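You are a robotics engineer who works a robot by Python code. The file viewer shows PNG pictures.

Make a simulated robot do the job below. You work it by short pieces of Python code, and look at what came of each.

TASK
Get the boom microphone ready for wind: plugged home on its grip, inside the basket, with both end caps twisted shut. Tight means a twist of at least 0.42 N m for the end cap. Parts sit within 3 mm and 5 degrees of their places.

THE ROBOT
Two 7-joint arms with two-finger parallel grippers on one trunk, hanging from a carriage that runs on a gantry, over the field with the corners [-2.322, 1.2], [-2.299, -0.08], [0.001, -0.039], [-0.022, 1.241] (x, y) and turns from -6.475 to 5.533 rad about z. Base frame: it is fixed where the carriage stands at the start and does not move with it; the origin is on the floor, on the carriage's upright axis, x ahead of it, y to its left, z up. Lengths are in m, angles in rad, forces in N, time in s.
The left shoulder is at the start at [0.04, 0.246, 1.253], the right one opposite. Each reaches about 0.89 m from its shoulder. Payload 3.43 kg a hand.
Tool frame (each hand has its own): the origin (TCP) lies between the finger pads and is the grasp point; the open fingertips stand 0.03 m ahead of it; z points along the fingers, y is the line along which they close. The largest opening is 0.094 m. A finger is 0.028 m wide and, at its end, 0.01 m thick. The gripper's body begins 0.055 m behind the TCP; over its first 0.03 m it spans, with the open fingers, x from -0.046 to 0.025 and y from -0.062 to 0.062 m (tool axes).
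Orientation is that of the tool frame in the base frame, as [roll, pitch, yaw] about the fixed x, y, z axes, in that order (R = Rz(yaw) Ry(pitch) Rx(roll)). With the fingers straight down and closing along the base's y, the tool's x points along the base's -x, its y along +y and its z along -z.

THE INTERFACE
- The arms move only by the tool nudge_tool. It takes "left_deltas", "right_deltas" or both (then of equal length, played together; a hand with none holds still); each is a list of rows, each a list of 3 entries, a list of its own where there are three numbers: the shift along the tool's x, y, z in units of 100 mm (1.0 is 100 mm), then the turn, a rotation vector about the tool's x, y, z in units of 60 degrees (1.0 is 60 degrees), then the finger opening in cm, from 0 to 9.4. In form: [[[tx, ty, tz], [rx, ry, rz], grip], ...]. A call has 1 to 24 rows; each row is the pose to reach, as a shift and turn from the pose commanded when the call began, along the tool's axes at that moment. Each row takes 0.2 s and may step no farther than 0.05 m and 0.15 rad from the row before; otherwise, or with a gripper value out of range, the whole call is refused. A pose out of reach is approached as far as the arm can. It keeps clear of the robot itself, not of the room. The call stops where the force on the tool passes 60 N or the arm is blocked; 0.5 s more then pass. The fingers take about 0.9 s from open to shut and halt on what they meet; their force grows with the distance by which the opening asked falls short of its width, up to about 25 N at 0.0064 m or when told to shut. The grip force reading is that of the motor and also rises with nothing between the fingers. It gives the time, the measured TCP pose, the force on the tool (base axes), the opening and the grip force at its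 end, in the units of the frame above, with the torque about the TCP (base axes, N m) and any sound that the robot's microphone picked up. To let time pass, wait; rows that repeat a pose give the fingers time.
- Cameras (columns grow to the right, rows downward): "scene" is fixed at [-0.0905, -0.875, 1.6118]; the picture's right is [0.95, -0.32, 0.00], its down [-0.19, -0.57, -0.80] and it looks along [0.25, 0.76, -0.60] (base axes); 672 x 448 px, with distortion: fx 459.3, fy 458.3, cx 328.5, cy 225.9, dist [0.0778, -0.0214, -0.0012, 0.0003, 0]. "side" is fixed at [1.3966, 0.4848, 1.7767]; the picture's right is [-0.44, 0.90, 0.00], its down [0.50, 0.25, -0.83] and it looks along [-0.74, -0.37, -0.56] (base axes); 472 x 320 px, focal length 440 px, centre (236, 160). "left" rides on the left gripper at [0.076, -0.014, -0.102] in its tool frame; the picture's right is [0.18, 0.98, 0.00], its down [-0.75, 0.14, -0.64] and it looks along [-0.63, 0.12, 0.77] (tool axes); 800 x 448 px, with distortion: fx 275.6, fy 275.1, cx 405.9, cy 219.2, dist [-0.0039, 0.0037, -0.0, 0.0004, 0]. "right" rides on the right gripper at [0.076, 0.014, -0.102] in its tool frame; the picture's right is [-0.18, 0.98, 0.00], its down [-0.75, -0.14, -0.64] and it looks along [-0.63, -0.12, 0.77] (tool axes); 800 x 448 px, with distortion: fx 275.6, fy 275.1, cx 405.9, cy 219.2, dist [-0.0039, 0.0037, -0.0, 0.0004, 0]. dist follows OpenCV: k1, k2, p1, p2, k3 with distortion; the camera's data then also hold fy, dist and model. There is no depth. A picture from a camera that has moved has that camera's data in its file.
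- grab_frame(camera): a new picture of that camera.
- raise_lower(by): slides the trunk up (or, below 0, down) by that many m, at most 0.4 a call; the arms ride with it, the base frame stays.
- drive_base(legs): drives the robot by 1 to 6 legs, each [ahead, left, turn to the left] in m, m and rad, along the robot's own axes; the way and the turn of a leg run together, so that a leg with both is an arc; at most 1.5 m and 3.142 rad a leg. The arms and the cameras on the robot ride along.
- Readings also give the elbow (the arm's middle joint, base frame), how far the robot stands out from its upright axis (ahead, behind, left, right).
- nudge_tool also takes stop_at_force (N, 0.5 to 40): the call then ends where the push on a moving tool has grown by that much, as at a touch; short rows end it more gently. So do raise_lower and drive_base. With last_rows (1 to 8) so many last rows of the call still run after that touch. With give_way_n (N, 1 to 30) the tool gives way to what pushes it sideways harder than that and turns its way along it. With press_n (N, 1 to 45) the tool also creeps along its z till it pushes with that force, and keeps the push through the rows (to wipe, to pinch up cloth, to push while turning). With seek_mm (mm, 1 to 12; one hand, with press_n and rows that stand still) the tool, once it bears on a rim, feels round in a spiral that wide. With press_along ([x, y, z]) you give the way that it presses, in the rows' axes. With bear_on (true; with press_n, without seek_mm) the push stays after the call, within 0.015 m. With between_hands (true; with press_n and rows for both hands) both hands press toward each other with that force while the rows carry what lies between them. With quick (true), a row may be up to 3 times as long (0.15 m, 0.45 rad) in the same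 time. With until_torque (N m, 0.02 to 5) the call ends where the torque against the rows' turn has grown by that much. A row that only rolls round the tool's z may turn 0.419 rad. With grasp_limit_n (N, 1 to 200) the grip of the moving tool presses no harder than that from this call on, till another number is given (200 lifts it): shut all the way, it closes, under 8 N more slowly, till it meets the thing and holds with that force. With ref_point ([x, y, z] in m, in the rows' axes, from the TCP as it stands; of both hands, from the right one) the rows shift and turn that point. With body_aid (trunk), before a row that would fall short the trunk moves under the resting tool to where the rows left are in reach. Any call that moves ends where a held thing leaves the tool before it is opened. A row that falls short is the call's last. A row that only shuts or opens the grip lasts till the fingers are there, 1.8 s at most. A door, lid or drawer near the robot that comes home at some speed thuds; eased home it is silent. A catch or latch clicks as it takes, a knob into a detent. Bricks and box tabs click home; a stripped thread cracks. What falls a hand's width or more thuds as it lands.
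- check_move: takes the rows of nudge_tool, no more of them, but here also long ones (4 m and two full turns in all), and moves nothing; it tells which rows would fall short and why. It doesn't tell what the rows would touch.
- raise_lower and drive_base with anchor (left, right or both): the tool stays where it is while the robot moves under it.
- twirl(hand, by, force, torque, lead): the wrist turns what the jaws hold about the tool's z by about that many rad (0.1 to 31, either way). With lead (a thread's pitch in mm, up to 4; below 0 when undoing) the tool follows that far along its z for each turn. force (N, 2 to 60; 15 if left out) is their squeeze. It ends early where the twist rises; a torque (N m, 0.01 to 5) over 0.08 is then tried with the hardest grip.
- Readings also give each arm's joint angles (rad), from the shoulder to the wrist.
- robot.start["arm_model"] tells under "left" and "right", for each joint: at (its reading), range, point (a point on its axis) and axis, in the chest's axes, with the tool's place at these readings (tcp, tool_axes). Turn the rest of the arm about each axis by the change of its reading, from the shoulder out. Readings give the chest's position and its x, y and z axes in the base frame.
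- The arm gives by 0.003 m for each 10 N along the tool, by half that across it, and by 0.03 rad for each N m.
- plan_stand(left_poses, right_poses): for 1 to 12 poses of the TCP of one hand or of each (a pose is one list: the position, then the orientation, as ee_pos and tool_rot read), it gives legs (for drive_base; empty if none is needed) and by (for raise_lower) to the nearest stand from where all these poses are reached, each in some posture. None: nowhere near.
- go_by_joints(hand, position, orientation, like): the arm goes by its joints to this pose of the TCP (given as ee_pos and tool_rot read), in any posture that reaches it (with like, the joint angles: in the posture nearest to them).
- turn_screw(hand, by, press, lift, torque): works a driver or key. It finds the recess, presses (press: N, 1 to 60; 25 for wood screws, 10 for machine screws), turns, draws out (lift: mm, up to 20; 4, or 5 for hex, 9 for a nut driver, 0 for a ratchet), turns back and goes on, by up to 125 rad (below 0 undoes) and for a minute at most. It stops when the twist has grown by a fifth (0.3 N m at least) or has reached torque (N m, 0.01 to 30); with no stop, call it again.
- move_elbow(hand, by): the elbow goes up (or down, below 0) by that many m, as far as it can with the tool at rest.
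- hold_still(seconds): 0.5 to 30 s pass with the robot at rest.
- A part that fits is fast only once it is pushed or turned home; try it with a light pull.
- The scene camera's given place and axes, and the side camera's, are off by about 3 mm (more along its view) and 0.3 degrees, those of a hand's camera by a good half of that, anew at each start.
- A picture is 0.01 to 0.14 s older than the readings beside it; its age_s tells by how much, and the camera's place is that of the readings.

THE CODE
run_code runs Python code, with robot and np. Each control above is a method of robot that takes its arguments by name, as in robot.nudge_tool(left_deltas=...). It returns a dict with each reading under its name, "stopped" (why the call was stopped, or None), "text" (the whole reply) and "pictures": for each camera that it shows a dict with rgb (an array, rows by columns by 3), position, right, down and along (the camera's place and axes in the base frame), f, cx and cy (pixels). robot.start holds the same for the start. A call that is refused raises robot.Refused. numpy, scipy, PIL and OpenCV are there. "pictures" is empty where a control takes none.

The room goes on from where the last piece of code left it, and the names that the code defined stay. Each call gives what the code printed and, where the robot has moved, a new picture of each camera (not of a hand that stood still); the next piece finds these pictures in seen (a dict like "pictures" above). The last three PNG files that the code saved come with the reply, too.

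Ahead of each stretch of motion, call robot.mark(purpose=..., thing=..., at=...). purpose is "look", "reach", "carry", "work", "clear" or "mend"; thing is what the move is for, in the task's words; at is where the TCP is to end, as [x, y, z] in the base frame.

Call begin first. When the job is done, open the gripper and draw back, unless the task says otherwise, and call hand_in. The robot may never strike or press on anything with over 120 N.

Request:
begin()

```text
The code runs in /workdir/runs/start0.
t: 0.0
left_ee_pos: [0.54, 0.38, 1.2786]
left_tool_rot: [-3.141, 0.003, 3.141]
left_ft_force: [0.0, 0.4, 0.7]
left_torque: [0.0, -0.02, -0.02]
left_finger_gap: 0.0939
left_finger_force: 0.1
left_joint angles: [2.449, -0.091, 2.257, 1.213, 1.461, 0.998, -2.426]
left_elbow: [0.2715, 0.237, 1.5013]
right_ee_pos: [0.3689, -0.3878, 1.2357]
right_tool_rot: [-3.141, 0.0, 3.14]
right_ft_force: [0.3, 0.7, -0.1]
right_torque: [0.01, 0.01, -0.01]
right_finger_gap: 0.0937
right_finger_force: 0.1
right_joint angles: [-0.065, 2.332, 0.38, 2.028, -1.405, 0.789, 2.276]
right_elbow: [0.0839, -0.4863, 1.4906]
trunk travel left (down, up): [-0.406, 0.375]
robot x, y, heading: [-0.0015, -0.0005, -0.001]
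stands out: [0.593, 0.094, 0.487, 0.568]
chest position: [-0.0004, 0.0018, 1.2537]
chest axes: [[1.0, 0.0, 0.0], [0.0, 1.0, 0.0], [0.0, 0.0, 1.0]]
at 0 s; pictures: scene, right, left, side
```

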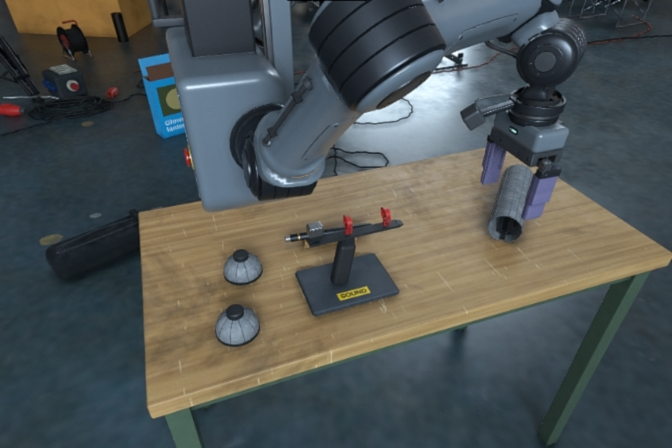

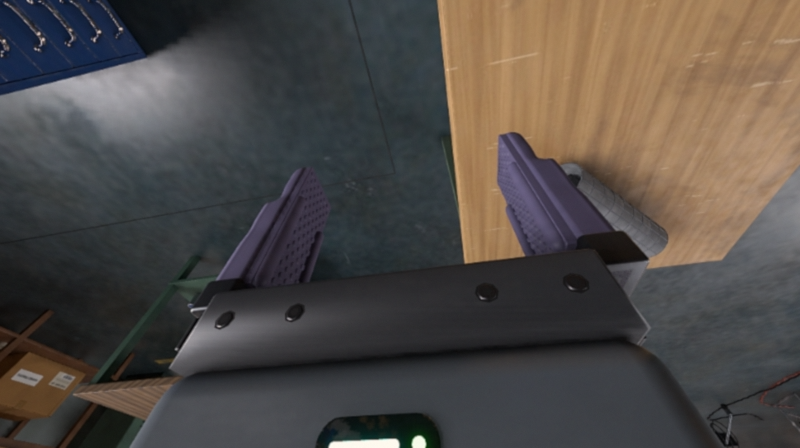

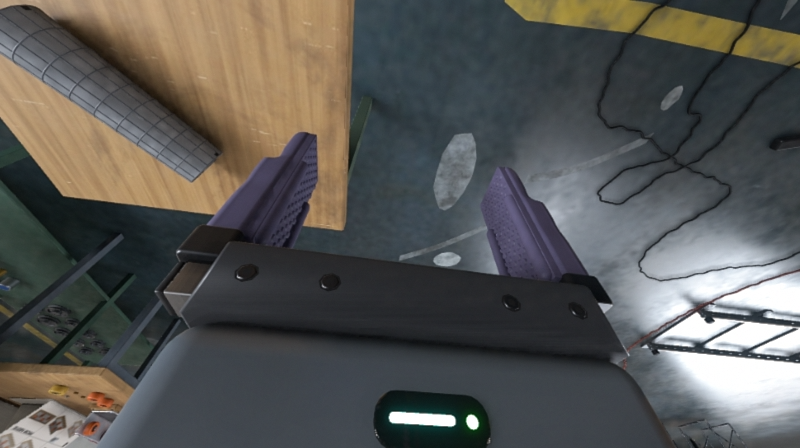

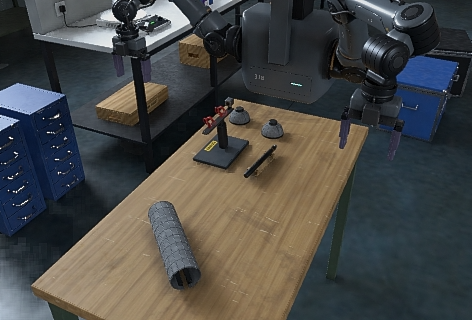

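```python
from PIL import Image
import cv2, os
print(robot.start.keys())
P=robot.start['pictures']
for k,v in P.items():
    print(k,{a:(b if a!='rgb' else b.shape) for a,b in v.items()})
def crop(p,box,scale,name):
    im=Image.fromarray(p['rgb']).crop(box)
    im=im.resize((im.width*scale,im.height*scale),Image.LANCZOS); im.save(name)
crop(P['scene'],(200,180,440,360),5,'a.png')
crop(P['side'],(130,80,310,300),5,'b.png')
crop(P['scene'],(450,130,590,270),6,'c.png')
print(robot.start['arm_model'])
print(robot.start['text'])
```

```text
dict_keys(['stopped', 'text', 't', 'left_ee_pos', 'left_tool_rot', 'left_ft_force', 'left_torque', 'left_finger_gap', 'left_finger_force', 'left_joint angles', 'left_elbow', 'right_ee_pos', 'right_tool_rot', 'right_ft_force', 'right_torque', 'right_finger_gap', 'right_finger_force', 'right_joint angles', 'right_elbow', 'trunk travel left (down, up)', 'robot x, y, heading', 'stands out', 'chest position', 'chest axes', 'pictures', 'arm_model'])
scene {'position': array([-0.0905, -0.875 ,  1.6118]), 'right': array([ 0.9485, -0.3169,  0.    ]), 'down': array([-0.1895, -0.5672, -0.8015]), 'along': array([ 0.254 ,  0.7602, -0.598 ]), 'f': 459.3, 'cx': 328.5, 'cy': 225.9, 'fy': 458.3, 'dist': array([ 0.0778, -0.0214, -0.0012,  0.0003,  0.    ]), 'model': 'radial', 'age_s': 0.047, 'rgb': (448, 672, 3)}
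right {'position': array([ 0.2931, -0.3722,  1.3383]), 'right': array([0.1851, 0.9827, 0.001 ]), 'down': array([ 0.7529, -0.1426,  0.6425]), 'along': array([ 0.6316, -0.1182, -0.7662]), 'f': 275.6, 'cx': 405.9, 'cy': 219.2, 'fy': 275.1, 'dist': array([-0.0039,  0.0037, -0.    ,  0.0004,  0.    ]), 'model': 'radial', 'age_s': 0.036, 'rgb': (448, 800, 3)}
left {'position': array([0.4645, 0.3651, 1.3805]), 'right': array([-1.849e-01,  9.828e-01, -4.000e-04]), 'down': array([0.7533, 0.142 , 0.6421]), 'along': array([ 0.6311,  0.1183, -0.7666]), 'f': 275.6, 'cx': 405.9, 'cy': 219.2, 'fy': 275.1, 'dist': array([-0.0039,  0.0037, -0.    ,  0.0004,  0.    ]), 'model': 'radial', 'age_s': 0.047, 'rgb': (448, 800, 3)}
side {'position': array([1.3966, 0.4848, 1.7767]), 'right': array([-0.443 ,  0.8965,  0.    ]), 'down': array([ 0.499 ,  0.2466, -0.8308]), 'along': array([-0.7448, -0.3681, -0.5566]), 'f': 439.6, 'cx': 236.0, 'cy': 160.0, 'age_s': 0.031, 'rgb': (320, 472, 3)}
{'left': {'at': [2.44852, -0.09146, 2.25689, 1.21265, 1.45997, 0.9978, -2.42653], 'range': [[-1.15192, 2.96706], [-0.40143, 2.56563], [-2.56563, 2.56563], [0.03491, 2.51327], [-1.46608, 1.46608], [-2.00713, 2.00713], [-3.00197, 3.00197]], 'point': [[0.04, 0.1732, 0.0], [0.04, 0.2462, 0.0], [0.1047, 0.2369, 0.0779], [0.2722, 0.2393, 0.2486], [0.4893, 0.4234, 0.258], [0.5389, 0.3803, 0.2156], [0.5389, 0.3803, 0.1606]], 'axis': [[0.0, -1.0, 0.0], [-0.7693, 0.0, 0.6389], [-0.6363, 0.0913, -0.766], [-0.5582, 0.6309, 0.5389], [-0.4092, 0.3557, -0.8403], [0.6557, 0.7551, 0.0003], [-0.0002, -0.0002, 1.0]], 'slides': [False, False, False, False, False, False, False], 'tcp': [0.539, 0.3804, 0.0256], 'tool_axes': [[-1.0, 0.0, -0.0002], [0.0, 1.0, 0.0002], [0.0002, 0.0002, -1.0]]}, 'right': {'at': [-0.06493, 2.33141, 0.38135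, 2.0279, -1.40482, 0.78871, 2.27626], 'range': [[-1.15192, 2.96706], [-0.40143, 2.56563], [-2.56563, 2.56563], [0.03491, 2.51327], [-1.46608, 1.46608], [-2.00713, 2.00713], [-3.00197, 3.00197]], 'point': [[0.04, -0.1732, 0.0], [0.04, -0.2462, 0.0], [0.0445, -0.3198, 0.0699], [0.0847, -0.4836, 0.2396], [0.333, -0.3447, 0.2289], [0.369, -0.3869, 0.1738], [0.369, -0.3869, 0.1188]], 'axis': [[0.0, -1.0, 0.0], [-0.9979, 0.0, 0.0649], [0.0447, -0.7244, 0.688], [-0.3278, 0.6399, 0.6951], [0.4567, -0.5367, 0.7095], [0.7616, 0.6481, 0.0001], [0.0001, 0.0, -1.0]], 'slides': [False, False, False, False, False, False, False], 'tcp': [0.369, -0.3869, -0.0162], 'tool_axes': [[-1.0, 0.0004, -0.0001], [0.0004, 1.0, 0.0], [0.0001, 0.0, -1.0]]}}
t: 0.0
left_ee_pos: [0.54, 0.38, 1.2786]
left_tool_rot: [-3.141, 0.003, 3.141]
left_ft_force: [0.0, 0.4, 0.7]
left_torque: [0.0, -0.02, -0.02]
left_finger_gap: 0.0939
left_finger_force: 0.1
left_joint angles: [2.449, -0.091, 2.257, 1.213, 1.461, 0.998, -2.426]
left_elbow: [0.2715, 0.237, 1.5013]
right_ee_pos: [0.3689, -0.3878, 1.2357]
right_tool_rot: [-3.141, 0.0, 3.14]
right_ft_force: [0.3, 0.7, -0.1]
right_torque: [0.01, 0.01, -0.01]
right_finger_gap: 0.0937
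right_finger_force: 0.1
right_joint angles: [-0.065, 2.332, 0.38, 2.028, -1.405, 0.789, 2.276]
right_elbow: [0.0839, -0.4863, 1.4906]
trunk travel left (down, up): [-0.406, 0.375]
robot x, y, heading: [-0.0015, -0.0005, -0.001]
stands out: [0.593, 0.094, 0.487, 0.568]
chest position: [-0.0004, 0.0018, 1.2537]
chest axes: [[1.0, 0.0, 0.0], [0.0, 1.0, 0.0], [0.0, 0.0, 1.0]]
at 0 s; pictures: a.png, b.png, c.png
```

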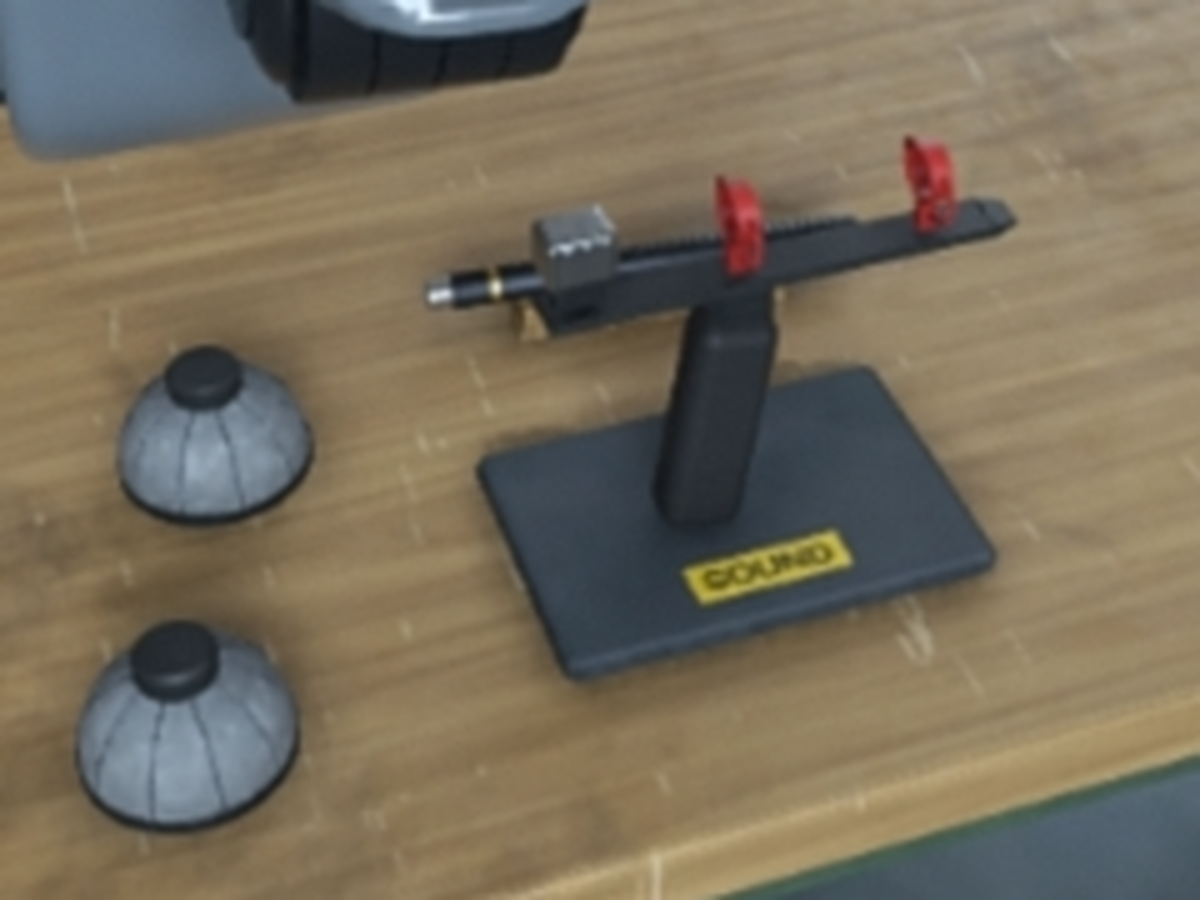

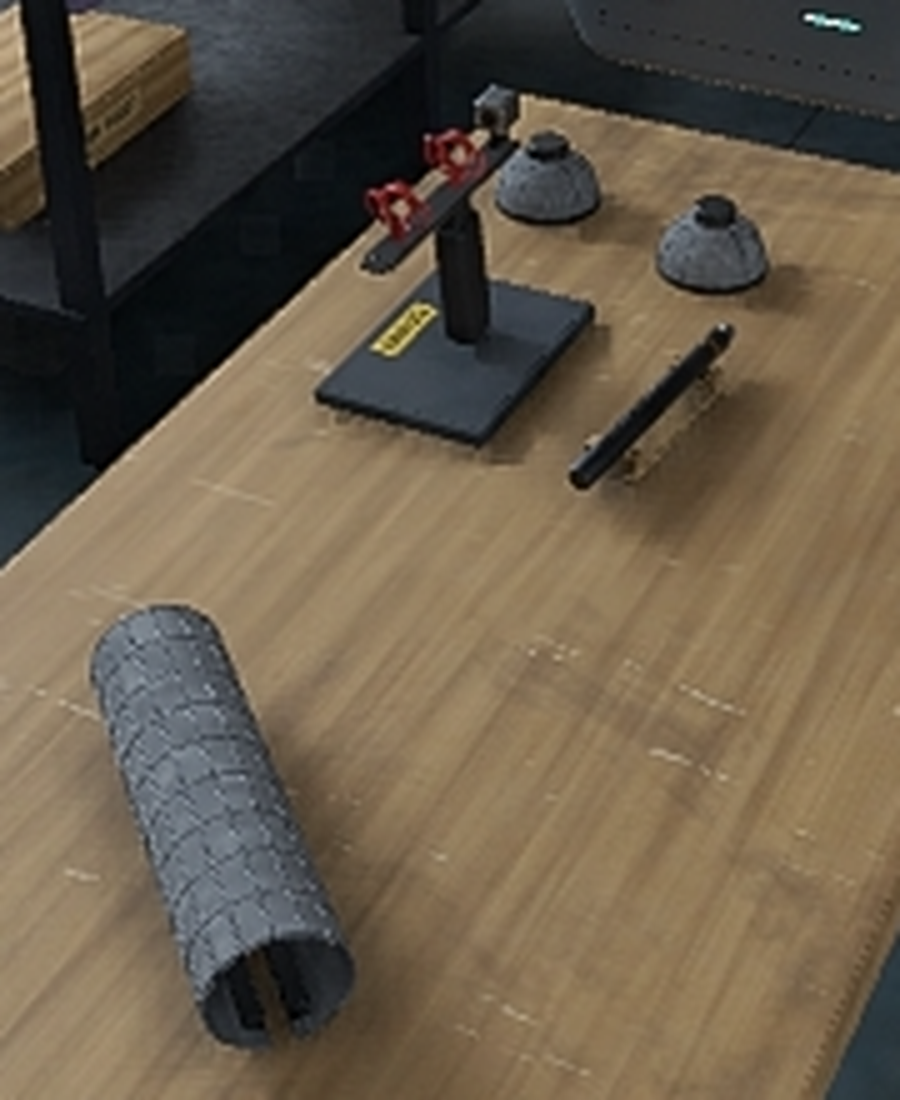

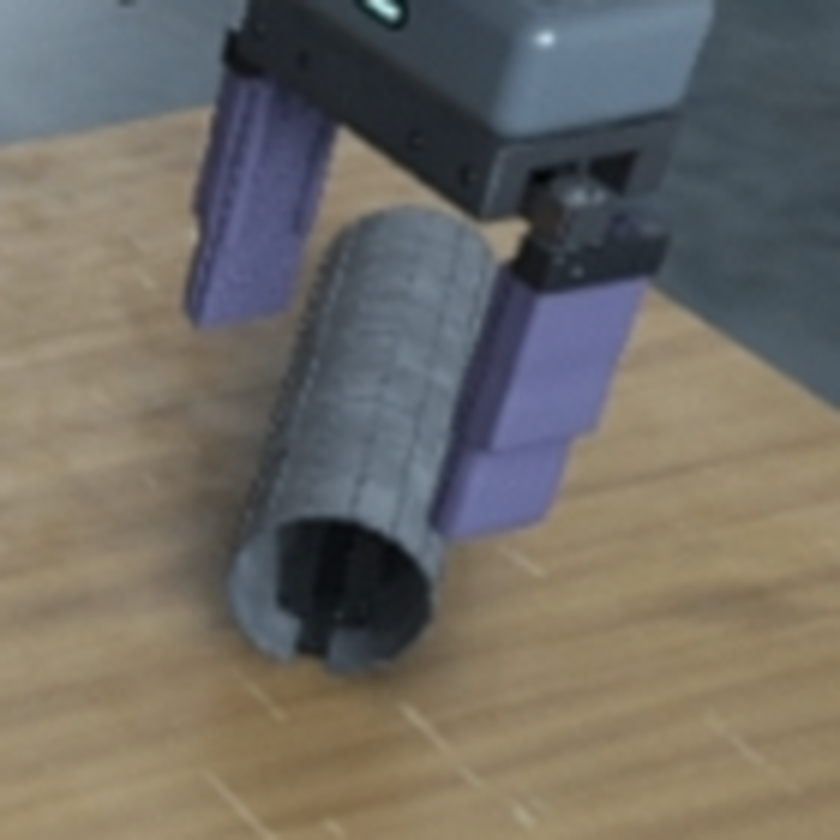

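```python
from scipy.spatial.transform import Rotation as Rot
np.set_printoptions(precision=4,suppress=True,linewidth=160)
def Kof(p):
    return np.array([[p['f'],0,p['cx']],[0,p.get('fy',p['f']),p['cy']],[0,0,1.]]), np.array(p.get('dist',np.zeros(5)),float)
def Rof(p): return np.array([p['right'],p['down'],p['along']],float)
def ray(p,uv):
    K,d=Kof(p)
    n=cv2.undistortPoints(np.array([[uv]],float),K,d)[0,0]
    v=Rof(p).T@np.array([n[0],n[1],1.]); return np.array(p['position'],float),v/np.linalg.norm(v)
def proj(p,X):
    X=np.atleast_2d(np.array(X,float)); K,d=Kof(p)
    c=(X-p['position'])@Rof(p).T
    return cv2.projectPoints(c,np.zeros(3),np.zeros(3),K,d)[0][:,0]
def tri(*obs):
    A=np.zeros((3,3));b=np.zeros(3);rs=[]
    for p,uv in obs:
        o,v=ray(p,uv);M=np.eye(3)-np.outer(v,v);A+=M;b+=M@o;rs.append((o,M))
    X=np.linalg.solve(A,b)
    return X,[round(float(np.linalg.norm(M@(X-o))),4) for o,M in rs]
def onz(p,uv,z):
    o,v=ray(p,uv); return o+v*(z-o[2])/v[2]
def onplane(p,uv,n,pt):
    o,v=ray(p,uv); n=np.array(n,float); return o+v*((np.array(pt)-o)@n)/(v@n)
def A_(x,y): return (200+x/5-.5,180+y/5-.5)
def B_(x,y): return (130+x/5-.5,80+y/5-.5)
def C_(x,y): return (450+x/6-.5,130+y/6-.5)
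S,D=P['scene'],P['side']
for n,a,b in [('cap1 top',(175,652),(547,141)),('cap2 top',(203,372),(716,205)),
 ('base c -y +x',(997,555),(316,397)),('base c +y +x',(868,368),(482,440)),('base +y -x',(477,465),(595,305)),
 ('socket top',(573,222),(497,95)),('rail tip',(1008,212),(372,265)),('clip1',(740,222),(452,155)),('clip2',(930,185),(395,208)),('mic plug',(430,295),(727,328)),('label',(768,568),(402,330))]:
    print(n,*tri((S,A_(*a)),(D,B_(*b))))
print('table corner',tri((S,(149,405)),(D,B_(520,92))))
print('table corner',tri((S,(671,252)),(D,(32,286))))
def gridcrop(p,box,scale,name,step=10,pts=None):
    from PIL import ImageDraw
    im=Image.fromarray(p['rgb']).crop(box)
    im=im.resize((im.width*scale,im.height*scale),Image.BICUBIC)
    d=ImageDraw.Draw(im)
    if step:
        for x in range((box[0]//step+1)*step,box[2],step):
            X=(x-box[0]+.5)*scale; d.line([(X,0),(X,8)],fill=(255,255,0)); d.text((X+2,8),str(x),fill=(255,255,0))
        for y in range((box[1]//step+1)*step,box[3],step):
            Y=(y-box[1]+.5)*scale; d.line([(0,Y),(8,Y)],fill=(255,255,0)); d.text((10,Y-4),str(y),fill=(255,255,0))
    if pts is not None:
        for u,v in pts:
            X=(u-box[0]+.5)*scale;Y=(v-box[1]+.5)*scale
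            d.ellipse([X-2,Y-2,X+2,Y+2],fill=(0,255,0))
    im.save(name)
gridcrop(S,(275,195,415,265),9,'a.png')
gridcrop(D,(185,90,295,190),10,'b.png')
gridcrop(P['left'],(0,0,260,200),5,'c.png',20)
```

```text
cap1 top [-0.0678 -0.2269  0.9448] [0.0015, 0.0015]
cap2 top [-0.029  -0.0606  0.9438] [0.0018, 0.0018]
base c -y +x [ 0.2834 -0.2397  0.8977] [0.0002, 0.0002]
base c +y +x [ 0.2794 -0.1066  0.8987] [0.0002, 0.0002]
base +y -x [ 0.0823 -0.1124  0.8993] [0.0013, 0.0013]
socket top [ 0.1123 -0.1787  1.0761] [0.0001, 0.0001]
rail tip [ 0.3047 -0.1757  1.0348] [0.0011, 0.0011]
clip1 [ 0.1823 -0.1788  1.06  ] [0.0003, 0.0003]
clip2 [ 0.2662 -0.178   1.0589] [0.0005, 0.0005]
mic plug [ 0.0894 -0.0011  0.9131] [0.0011, 0.0011]
label [ 0.1839 -0.2229  0.9042] [0.0009, 0.0009]
table corner (array([-0.2391, -0.3403,  0.8889]), [0.0044, 0.0044])
table corner (array([ 0.9534, -0.312 ,  0.8884]), [0.0007, 0.0007])
at 0 s; pictures: a.png, b.png, c.png
```

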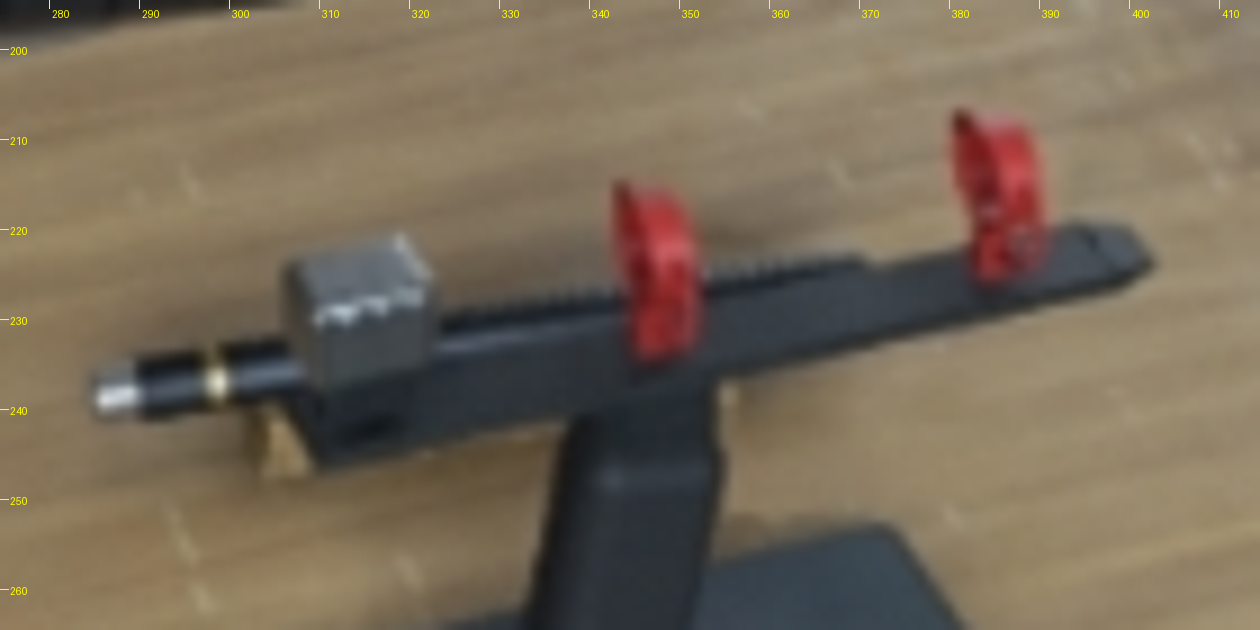

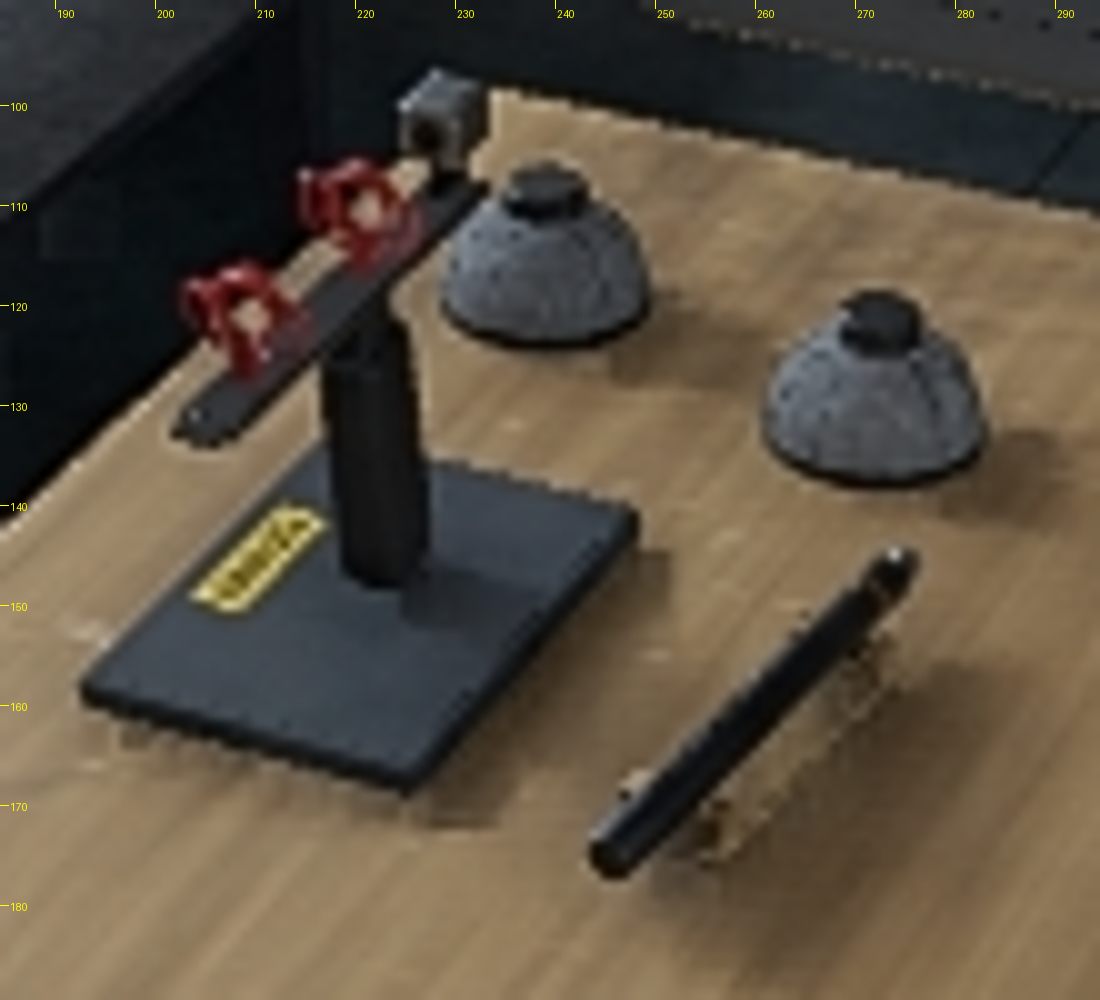

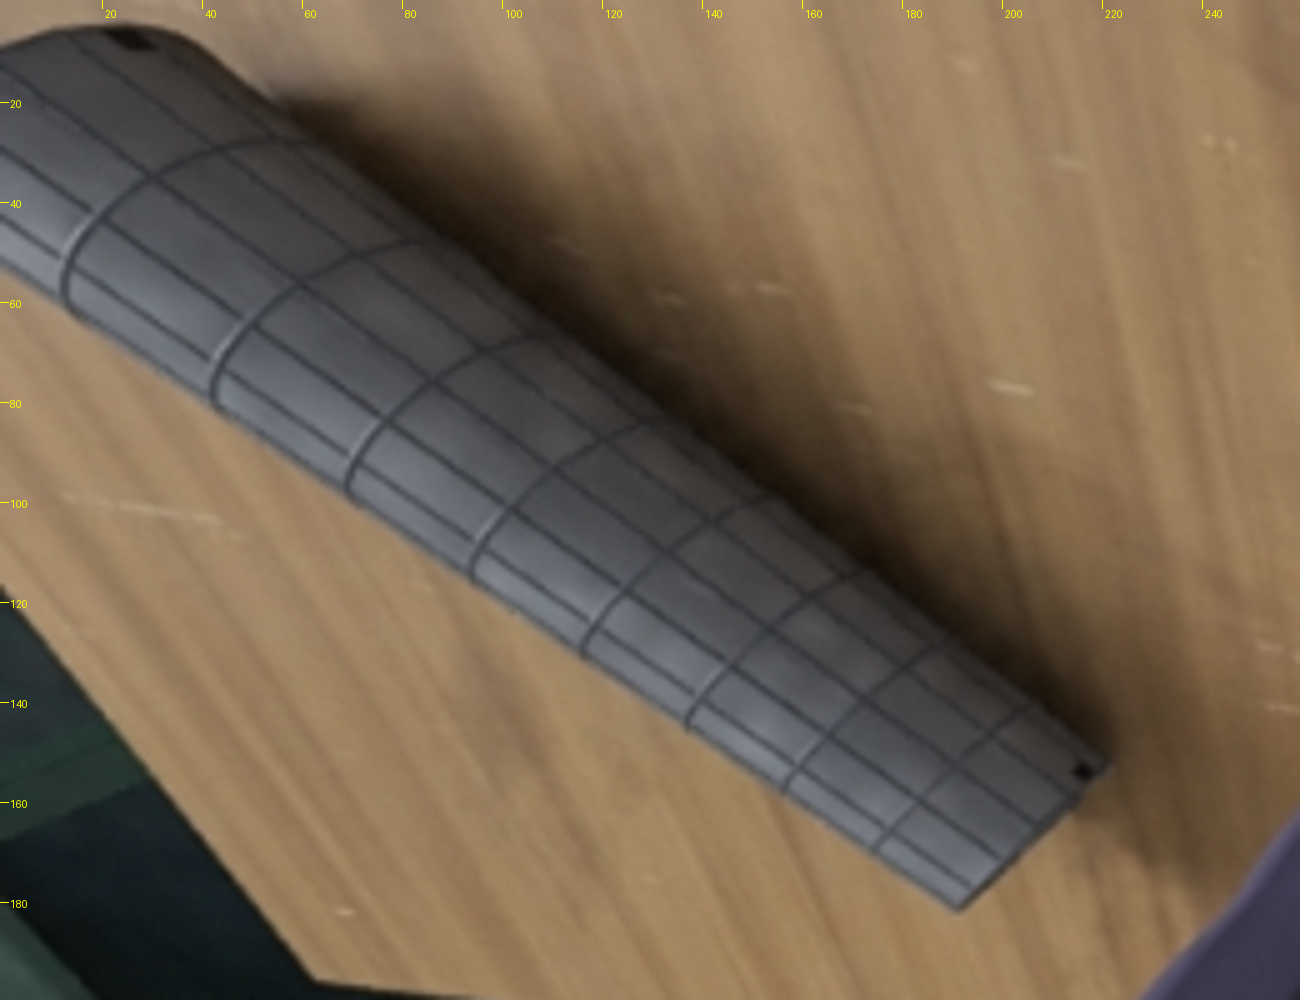

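```python
gridcrop(S,(475,155,550,250),11,'a.png')
gridcrop(D,(135,190,215,300),10,'b.png')
gridcrop(P['right'],(540,140,700,280),7,'c.png',20)
```

```text
at 0 s; pictures: a.png, b.png, c.png
```

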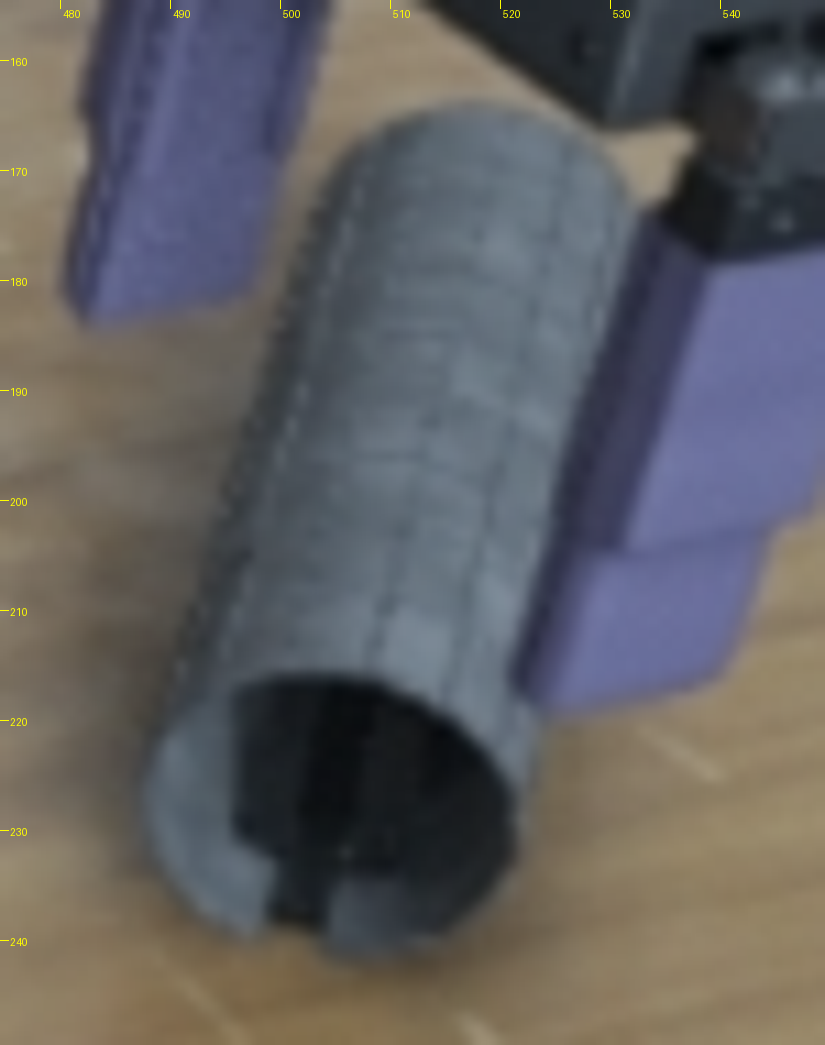

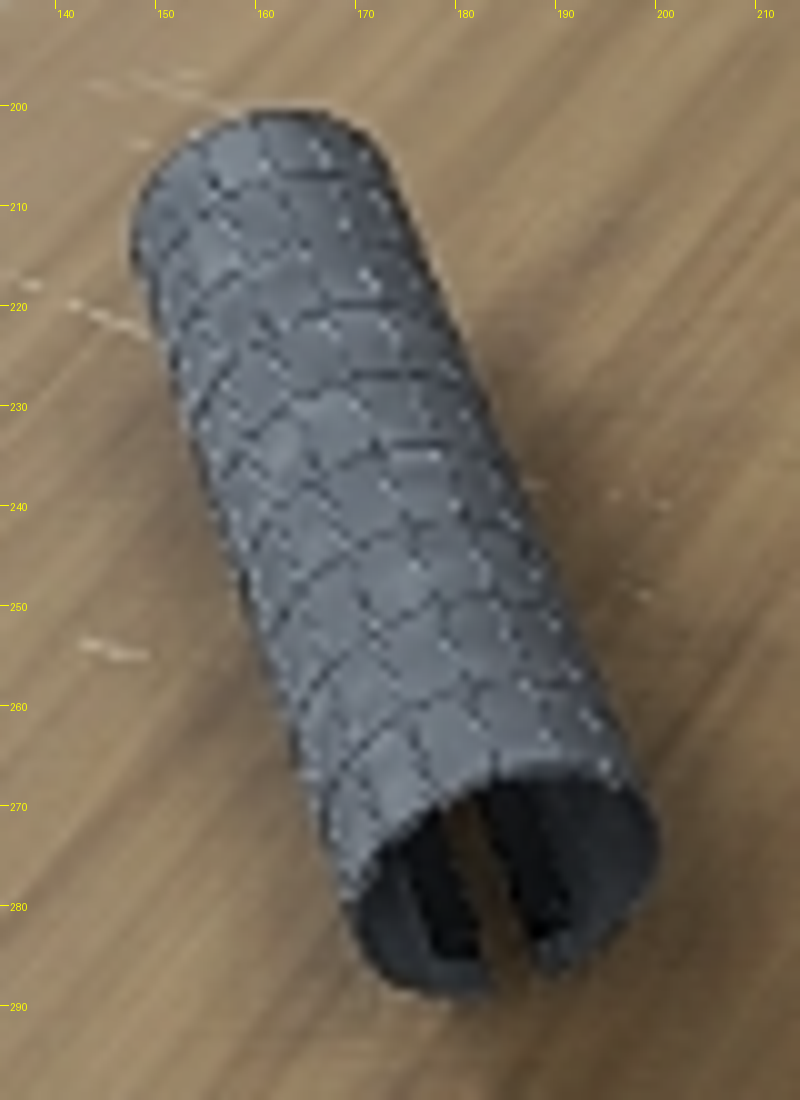

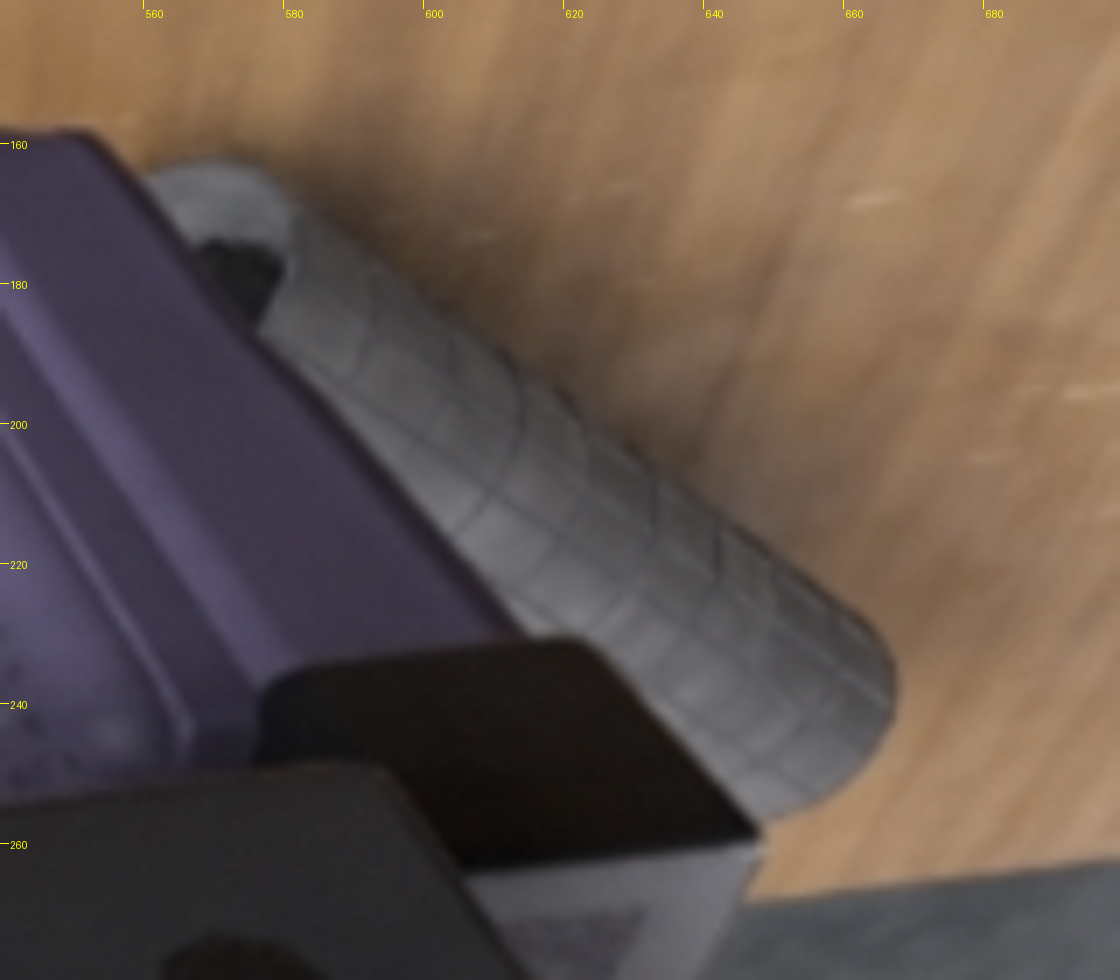

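```python
from scipy.optimize import least_squares
def px(box,scale): return lambda x,y:(box[0]+x/scale-.5,box[1]+y/scale-.5)
a=px((475,155),11);b=px((135,190),10);c=px((540,140),7);l=px((0,0),5)
L0,R0=P['left'],P['right']
rimA=[(S,a(*q)) for q in [(143,800),(165,880),(240,940),(380,962),(480,915),(517,835),(480,745),(400,688),(320,672),(240,682)]]+[(D,b(*q)) for q in [(130,230),(160,165),(220,122),(280,108),(350,125)]]+[(L0,l(*q)) for q in [(0,52),(60,32),(120,24),(180,35)]]+[(R0,c(*q)) for q in [(160,175),(220,158),(270,175),(293,235)]]
rimB=[(S,a(*q)) for q in [(350,155),(410,115),(480,100),(560,118),(620,180)]]+[(D,b(*q)) for q in [(350,920),(380,975),(450,996),(560,975),(640,905),(662,840),(630,780),(560,760),(470,785),(390,850)]]+[(L0,l(*q)) for q in [(960,910),(1010,865),(1070,805),(1110,765)]]+[(R0,c(*q)) for q in [(880,635),(900,690),(875,760),(800,812)]]
def circ_res(obs,c,n,r):
    out=[]
    e1=np.cross(n,[0,0,1.]) if abs(n[2])<.9 else np.cross(n,[1.,0,0]); e1/=np.linalg.norm(e1); e2=np.cross(n,e1)
    th=np.linspace(0,2*np.pi,721)
    pts=c+r*(np.outer(np.cos(th),e1)+np.outer(np.sin(th),e2))
    cache={}
    for p,uv in obs:
        if id(p) not in cache: cache[id(p)]=proj(p,pts)
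        q=cache[id(p)]; 
        d=q[1:]-q[:-1]; t=np.clip(((np.array(uv)-q[:-1])*d).sum(1)/(d*d).sum(1),0,1)
        e=np.linalg.norm(q[:-1]+d*t[:,None]-uv,axis=1); out.append(e.min())
    return np.array(out)
def f(x):
    A=np.array([x[0],x[1],x[4]]);B=np.array([x[2],x[3],x[4]]);n=(B-A)/np.linalg.norm(B-A)
    return np.r_[circ_res(rimA,A,n,x[5]),circ_res(rimB,B,n,x[5])]
A0=onz(S,(504,229),0.928);B0=onz(D,(185,277),0.928)
r=least_squares(f,[A0[0],A0[1],B0[0],B0[1],0.928,0.038],x_scale=0.001)
x=r.x;print(x,np.round(r.fun,1));print('len',np.hypot(x[2]-x[0],x[3]-x[1]),'yaw',np.degrees(np.arctan2(x[3]-x[1],x[2]-x[0])))
bask0=x.copy()
print('lugs',onz(L0,l(130,38),x[4]),onz(L0,l(1083,772),x[4]))
# mic
b2=px((185,90),10);a2=px((275,195),9)
print('mic front',onz(D,b2(608,860),0.913),'plug',tri((S,a2(95,395)),(D,b2(903,558))))
print('ring',tri((S,a2(217,378)),(D,b2(878,597))))
```

```text
[ 0.6049 -0.1519  0.7855  0.0436  0.9252  0.0401] [0.6 0.4 0.5 0.5 0.8 0.9 0.8 0.3 0.2 0.1 0.6 1.3 1.5 1.4 0.6 1.9 0.8 0.4 1.3 1.1 1.7 0.7 2.  0.6 1.3 1.9 1.8 0.5 0.4 0.4 0.8 0.5 0.8 0.5 0.4 0.7 0.2 0.5 0.4
 0.4 0.  0.4 0.2 0.3 0.8 1.3]
len 0.2661198099091319 yaw 47.26428688661835
lugs [ 0.5767 -0.1179  0.9252] [0.7516 0.071  0.9252]
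mic front [ 0.3108 -0.0171  0.913 ] plug (array([ 0.0889, -0.0009,  0.9127]), [0.0003, 0.0003])
ring (array([0.1214, 0.    , 0.9122]), [0.0031, 0.0031])
at 0 s; pictures: none, as the robot has not moved
```

```python
AM=robot.start['arm_model']
def rotm(ax,t):
    x,y,z=ax;Kx=np.array([[0,-z,y],[z,0,-x],[-y,x,0]]);return np.eye(3)+np.sin(t)*Kx+(1-np.cos(t))*Kx@Kx
MOD={h:dict(at=np.array(m['at']),pt=np.array(m['point']),ax=np.array(m['axis'])/np.linalg.norm(m['axis'],axis=1)[:,None],tcp=np.array(m['tcp']),R=Rot.from_matrix(np.array(m['tool_axes']).T).as_matrix(),rng=np.array(m['range'])) for h,m in AM.items()}
def fk(h,q):
    m=MOD[h];R=np.eye(3);t=np.zeros(3);pts=[];axs=[]
    for i in range(7):
        pts.append(R@m['pt'][i]+t);axs.append(R@m['ax'][i])
        Ri=rotm(m['ax'][i],q[i]-m['at'][i]);ti=m['pt'][i]-Ri@m['pt'][i]
        t=R@ti+t;R=R@Ri
    return R@m['tcp']+t,R@m['R'],np.array(pts),np.array(axs)
def Rz(a): return rotm([0,0,1.],a)
def ik(h,p,R,q0,stand,it=60,cen=0.05):
    # stand=(x,y,heading,zchest)
    Rc=Rz(stand[2]);pc=np.array([stand[0],stand[1],stand[3]])
    p=Rc.T@(np.array(p)-pc);R=Rc.T@R;q=np.array(q0,float);rg=MOD[h]['rng'];mid=rg.mean(1);half=(rg[:,1]-rg[:,0])/2
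    for k in range(it):
        x,Rx,pts,axs=fk(h,q)
        e=np.r_[p-x,0.3*Rot.from_matrix(R@Rx.T).as_rotvec()]
        J=np.vstack([np.cross(axs,x-pts).T,0.3*axs.T])
        Ji=J.T@np.linalg.inv(J@J.T+1e-4*np.eye(6))
        u=(q-mid)/half
        dq=Ji@e+((np.eye(7)-Ji@J)@(-cen*u**5) if k<it-8 else 0)
        dq*=min(1,0.3/max(1e-9,abs(dq).max()))
        q=np.clip(q+dq,rg[:,0]+.01,rg[:,1]-.01)
    x,Rx,pts,axs=fk(h,q)
    err=np.linalg.norm(p-x)+0.3*np.linalg.norm(Rot.from_matrix(R@Rx.T).as_rotvec())
    return q,err,np.minimum(q-rg[:,0],rg[:,1]-q).min(),(Rc@pts.T).T+pc
def frame(z,x):
    z=np.array(z,float);z/=np.linalg.norm(z);x=np.array(x,float);x=x-z*(x@z);x/=np.linalg.norm(x);return np.array([x,np.cross(z,x),z]).T
def down(xang): return frame([0,0,-1],[np.cos(np.radians(xang)),np.sin(np.radians(xang)),0])
def track(h,wps,q0,stand,n=6,verbose=True):
    q=np.array(q0);Rc=Rz(stand[2]);pc=np.array([stand[0],stand[1],stand[3]])
    x,R,_,_=fk(h,q);x=Rc@x+pc;R=Rc@R;out=[]
    for name,p,Rt in wps:
        rv=Rot.from_matrix(Rt@R.T).as_rotvec();we=0;wm=9
        for s in np.linspace(0,1,n+1)[1:]:
            q,e,m,pts=ik(h,x+(np.array(p)-x)*s,Rot.from_rotvec(rv*s).as_matrix()@R,q,stand,it=22,cen=0.15);we=max(we,e);wm=min(wm,m)
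        x=np.array(p);R=Rt;out.append((we,wm))
        if verbose: print(f'{name:10s} err {we:.3f} marg {wm:.2f}',np.round(q,2),'elb',np.round(pts[3],2))
    return out,q
qL0=robot.start['left_joint angles'];qR0=robot.start['right_joint angles']
for st in [(0,0.35,-np.pi/2,1.2537),(0,0.28,-np.pi/2,1.35),(0,0.3,-1.2,1.35)]:
  for xa in (180,0):
    print(st,xa)
    track('left',[('mic',(0.2,-0.009,0.913),down(xa-4)),('clip',(0.22,-0.178,1.06),down(xa+1)),('up',(0.22,-0.178,1.15),down(xa+1)),('basket',(0.695,-0.054,0.93),down(xa+47)),('rail0',(0.47,-0.175,1.06),down(xa+1)),('rail1',(0.21,-0.178,1.06),down(xa+1))],qL0,st)
```

```text
(0, 0.35, -1.5707963267948966, 1.2537) 180
mic        err 0.243 marg 0.01 [ 2.24 -0.39  2.56  2.32  0.65 -0.04 -1.34] elb [0.13 0.04 1.43]
clip       err 0.219 marg 0.01 [ 2.35 -0.39  2.56  1.73  0.87  0.58 -1.08] elb [0.13 0.06 1.46]
up         err 0.069 marg 0.01 [ 2.5  -0.39  2.56  1.67  1.    0.75 -1.  ] elb [0.13 0.1  1.49]
basket     err 0.009 marg 0.01 [ 1.79  0.5   2.08  1.13  1.08  0.42 -0.87] elb [0.43 0.03 1.3 ]
rail0      err 0.000 marg 0.32 [ 2.06 -0.09  2.09  1.46  1.15  0.54 -1.34] elb [0.24 0.   1.4 ]
rail1      err 0.087 marg 0.01 [ 2.35 -0.39  2.56  1.73  0.88  0.57 -1.06] elb [0.13 0.06 1.46]
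(0, 0.35, -1.5707963267948966, 1.2537) 0
mic        err 0.631 marg 0.01 [ 1.97 -0.39  2.4   2.16  1.05  0.12 -2.99] elb [0.14 0.01 1.36]
clip       err 0.664 marg 0.01 [ 1.82 -0.39  1.73  1.77  1.46  0.19 -2.99] elb [ 0.15 -0.01  1.33]
up         err 0.672 marg 0.01 [ 2.08 -0.39  1.86  1.64  1.46  0.4  -2.99] elb [0.14 0.02 1.4 ]
basket     err 0.539 marg 0.01 [ 0.72  0.92 -0.36  0.74  1.46 -2.   -2.89] elb [0.51 0.15 1.11]
rail0      err 0.178 marg 0.01 [ 0.71  0.26  0.36  1.61 -0.06 -2.   -1.95] elb [0.35 0.08 1.03]
rail1      err 0.234 marg 0.01 [ 0.67 -0.02 -0.09  1.81  0.05 -2.   -1.5 ] elb [0.24 0.08 1.01]
(0, 0.28, -1.5707963267948966, 1.35) 180
mic        err 0.299 marg 0.01 [ 1.92 -0.39  2.56  2.37  0.53 -0.39 -1.29] elb [ 0.13 -0.07  1.44]
clip       err 0.270 marg 0.01 [ 2.26 -0.39  2.56  2.    0.73  0.28 -1.21] elb [ 0.13 -0.02  1.53]
up         err 0.142 marg 0.01 [ 2.48 -0.39  2.56  2.03  0.8   0.47 -1.21] elb [0.13 0.02 1.59]
basket     err 0.011 marg 0.01 [ 1.53  0.52  2.09  1.19  1.09  0.14 -0.93] elb [ 0.44 -0.04  1.32]
rail0      err 0.000 marg 0.25 [ 1.89 -0.16  2.06  1.72  1.09  0.25 -1.53] elb [ 0.22 -0.09  1.44]
rail1      err 0.161 marg 0.01 [ 2.27 -0.39  2.56  2.01  0.73  0.27 -1.19] elb [ 0.13 -0.02  1.54]
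(0, 0.28, -1.5707963267948966, 1.35) 0
mic        err 0.645 marg 0.01 [ 1.77 -0.39  2.56  2.25  0.79 -0.29 -2.99] elb [ 0.13 -0.08  1.39]
clip       err 0.678 marg 0.01 [ 1.76 -0.39  1.92  1.98  1.38  0.11 -2.99] elb [ 0.14 -0.08  1.4 ]
up         err 0.706 marg 0.01 [ 1.96 -0.39  1.92  1.96  1.46  0.34 -2.99] elb [ 0.14 -0.06  1.46]
basket     err 0.626 marg 0.01 [ 0.24  0.51  0.64  1.24  0.94 -1.87 -2.43] elb [0.43 0.15 1.08]
rail0      err 0.122 marg 0.01 [ 0.4   0.17  0.49  1.82 -0.07 -2.   -2.01] elb [0.32 0.09 1.05]
rail1      err 0.160 marg 0.01 [ 0.31  0.01 -0.12  2.02  0.07 -2.   -1.49] elb [0.25 0.11 1.04]
(0, 0.3, -1.2, 1.35) 180
mic        err 0.597 marg 0.01 [ 2.09 -0.39  2.56  2.38  0.43 -0.29 -1.21] elb [0.24 0.04 1.49]
clip       err 0.556 marg 0.01 [ 2.24 -0.39  2.56  1.76  0.8   0.36 -1.1 ] elb [0.23 0.06 1.53]
up         err 0.390 marg 0.01 [ 2.41 -0.39  2.56  1.74  0.96  0.49 -1.05] elb [0.22 0.09 1.57]
basket     err 0.237 marg 0.01 [ 1.43  0.28  2.12  0.55  1.16  0.35 -0.49] elb [0.47 0.1  1.29]
rail0      err 0.000 marg 0.02 [ 1.8  -0.38  2.14  1.17  1.2   0.38 -1.15] elb [0.27 0.02 1.41]
rail1      err 0.416 marg 0.01 [ 2.26 -0.39  2.56  1.78  0.8   0.35 -1.08] elb [0.23 0.07 1.53]
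(0, 0.3, -1.2, 1.35) 0
mic        err 0.786 marg 0.01 [ 1.79 -0.39  2.54  1.98  0.91 -0.04 -2.99] elb [0.25 0.01 1.4 ]
clip       err 0.783 marg 0.01 [ 1.82 -0.39  2.07  1.64  1.4   0.16 -2.99] elb [0.26 0.02 1.42]
up         err 0.761 marg 0.01 [ 2.05 -0.39  2.19  1.52  1.46  0.36 -2.99] elb [0.25 0.04 1.48]
basket     err 0.751 marg 0.01 [ 0.74  0.28  0.23  0.83  0.75 -1.63 -2.23] elb [0.43 0.16 1.13]
rail0      err 0.031 marg 0.01 [ 0.69  0.01  0.06  1.37 -0.06 -2.   -1.92] elb [0.33 0.13 1.11]
rail1      err 0.074 marg 0.01 [ 0.55 -0.19 -0.44  1.57  0.14 -2.   -1.57] elb [0.24 0.14 1.08]
at 0 s; pictures: none, as the robot has not moved
```

```python
def ik(h,p,R,q0,stand,it=30,cen=0.05):
    Rc=Rz(stand[2]);pc=np.array([stand[0],stand[1],stand[3]])
    p=Rc.T@(np.array(p)-pc);R=Rc.T@R;q=np.array(q0,float);rg=MOD[h]['rng'];lo=rg[:,0]+.005;hi=rg[:,1]-.005
    q=np.clip(q,lo,hi)
    for k in range(it):
        x,Rx,pts,axs=fk(h,q)
        e=np.r_[p-x,0.3*Rot.from_matrix(R@Rx.T).as_rotvec()]
        J=np.vstack([np.cross(axs,x-pts).T,0.3*axs.T])
        g=cen*(np.exp(-(q-rg[:,0])/0.2)-np.exp(-(rg[:,1]-q)/0.2)) if k<it-4 else np.zeros(7)
        free=np.ones(7,bool)
        for _ in range(4):
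            Jf=J*free
            Ji=Jf.T@np.linalg.inv(Jf@Jf.T+2e-5*np.eye(6))
            dq=(Ji@e+(np.eye(7)-Ji@Jf)@(g*free))*free
            bad=((q<=lo+1e-6)&(dq<0))|((q>=hi-1e-6)&(dq>0))
            if not bad.any(): break
            free&=~bad
        dq*=min(1,0.3/max(1e-9,abs(dq).max()))
        q=np.clip(q+dq,lo,hi)
    x,Rx,pts,axs=fk(h,q)
    err=np.linalg.norm(p-x)+0.3*np.linalg.norm(Rot.from_matrix(R@Rx.T).as_rotvec())
    return q,err,np.minimum(q-rg[:,0],rg[:,1]-q).min(),(Rc@pts.T).T+pc
rng=np.random.default_rng(0)
def allsol(h,p,R,st,n=25):
    rg=MOD[h]['rng'];sol=[]
    for i in range(n):
        q,e,m,pts=ik(h,p,R,rng.uniform(rg[:,0],rg[:,1]),st,it=60,cen=0.4)
        if e<2e-3 and not any(abs(q-s[0]).max()<0.5 for s in sol): sol.append((q,m,pts[3]))
    return sorted(sol,key=lambda s:-s[1])
st=(0,0.35,-np.pi/2,1.3)
for name,h,p,R in [('mic','left',(0.2,-0.009,0.913),down(176)),('mic0','left',(0.2,-0.009,0.913),down(-4)),('clip','left',(0.22,-0.178,1.06),down(181)),('clip0','left',(0.22,-0.178,1.06),down(1)),('basket','left',(0.695,-0.054,0.93),down(227)),
   ('micR','right',(0.2,-0.009,0.913),down(176)),('micR0','right',(0.2,-0.009,0.913),down(-4)),('clipR','right',(0.22,-0.178,1.06),down(181)),('clipR0','right',(0.22,-0.178,1.06),down(1)),
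   ('front','left',(0.39,-0.173,1.06),frame([-1,0,0],[0,0,1])),('rear','right',(0.03,-0.18,1.06),frame([1,0,0],[0,0,1]))]:
    print(name)
    for q,m,el in allsol(h,p,R,st): print('   ',np.round(q,2),round(m,2),np.round(el,2))
```

```text
mic
    [ 1.67  0.72 -2.13  2.14 -1.11 -0.19 -1.86] 0.36 [0.45 0.04 1.31]
mic0
    [ 1.67  0.72 -2.13  2.14 -1.11 -0.19  1.28] 0.36 [0.45 0.04 1.31]
clip
    [ 2.04  0.54 -2.21  1.67 -1.15  0.36 -2.05] 0.32 [0.4  0.03 1.42]
clip0
    [ 2.04  0.54 -2.21  1.67 -1.15  0.36  1.09] 0.31 [0.4  0.03 1.42]
basket
    [ 1.71  0.54  2.18  1.08  1.    0.41 -0.89] 0.38 [0.44 0.03 1.32]
    [ 1.62  1.28 -2.07  1.01 -1.19  0.25 -2.55] 0.28 [0.56 0.18 1.29]
    [-1.01  2.14 -0.07  1.21 -0.5   0.62 -2.  ] 0.14 [0.53 0.14 1.37]
    [ 0.42  0.48  0.74  1.24  0.13 -1.87  1.41] 0.14 [0.42 0.17 1.04]
micR
    [ 0.37 -0.39 -0.99  1.35  0.35 -1.89 -0.79] 0.01 [-0.09  0.18  1.02]
micR0
    [ 0.39 -0.39 -1.02  1.34  0.44 -1.9   2.28] 0.01 [-0.09  0.18  1.03]
clipR
clipR0
front
    [ 1.11  1.11 -1.57  1.07 -0.    1.61 -2.03] 0.4 [0.54 0.15 1.22]
    [ 0.98  1.06 -1.49  1.    0.58  1.64 -1.51] 0.37 [0.53 0.15 1.2 ]
    [ 1.45  0.82 -2.15  0.74 -1.18  1.99  3.  ] 0.0 [0.48 0.06 1.25]
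rear
    [ 1.02  0.62 -1.41  1.51 -0.17  0.68 -2.13] 0.87 [-0.42  0.06  1.15]
    [ 0.78  0.51 -0.93  1.46 -0.68  0.6  -2.44] 0.56 [-0.39  0.08  1.09]
at 0 s; pictures: none, as the robot has not moved
```

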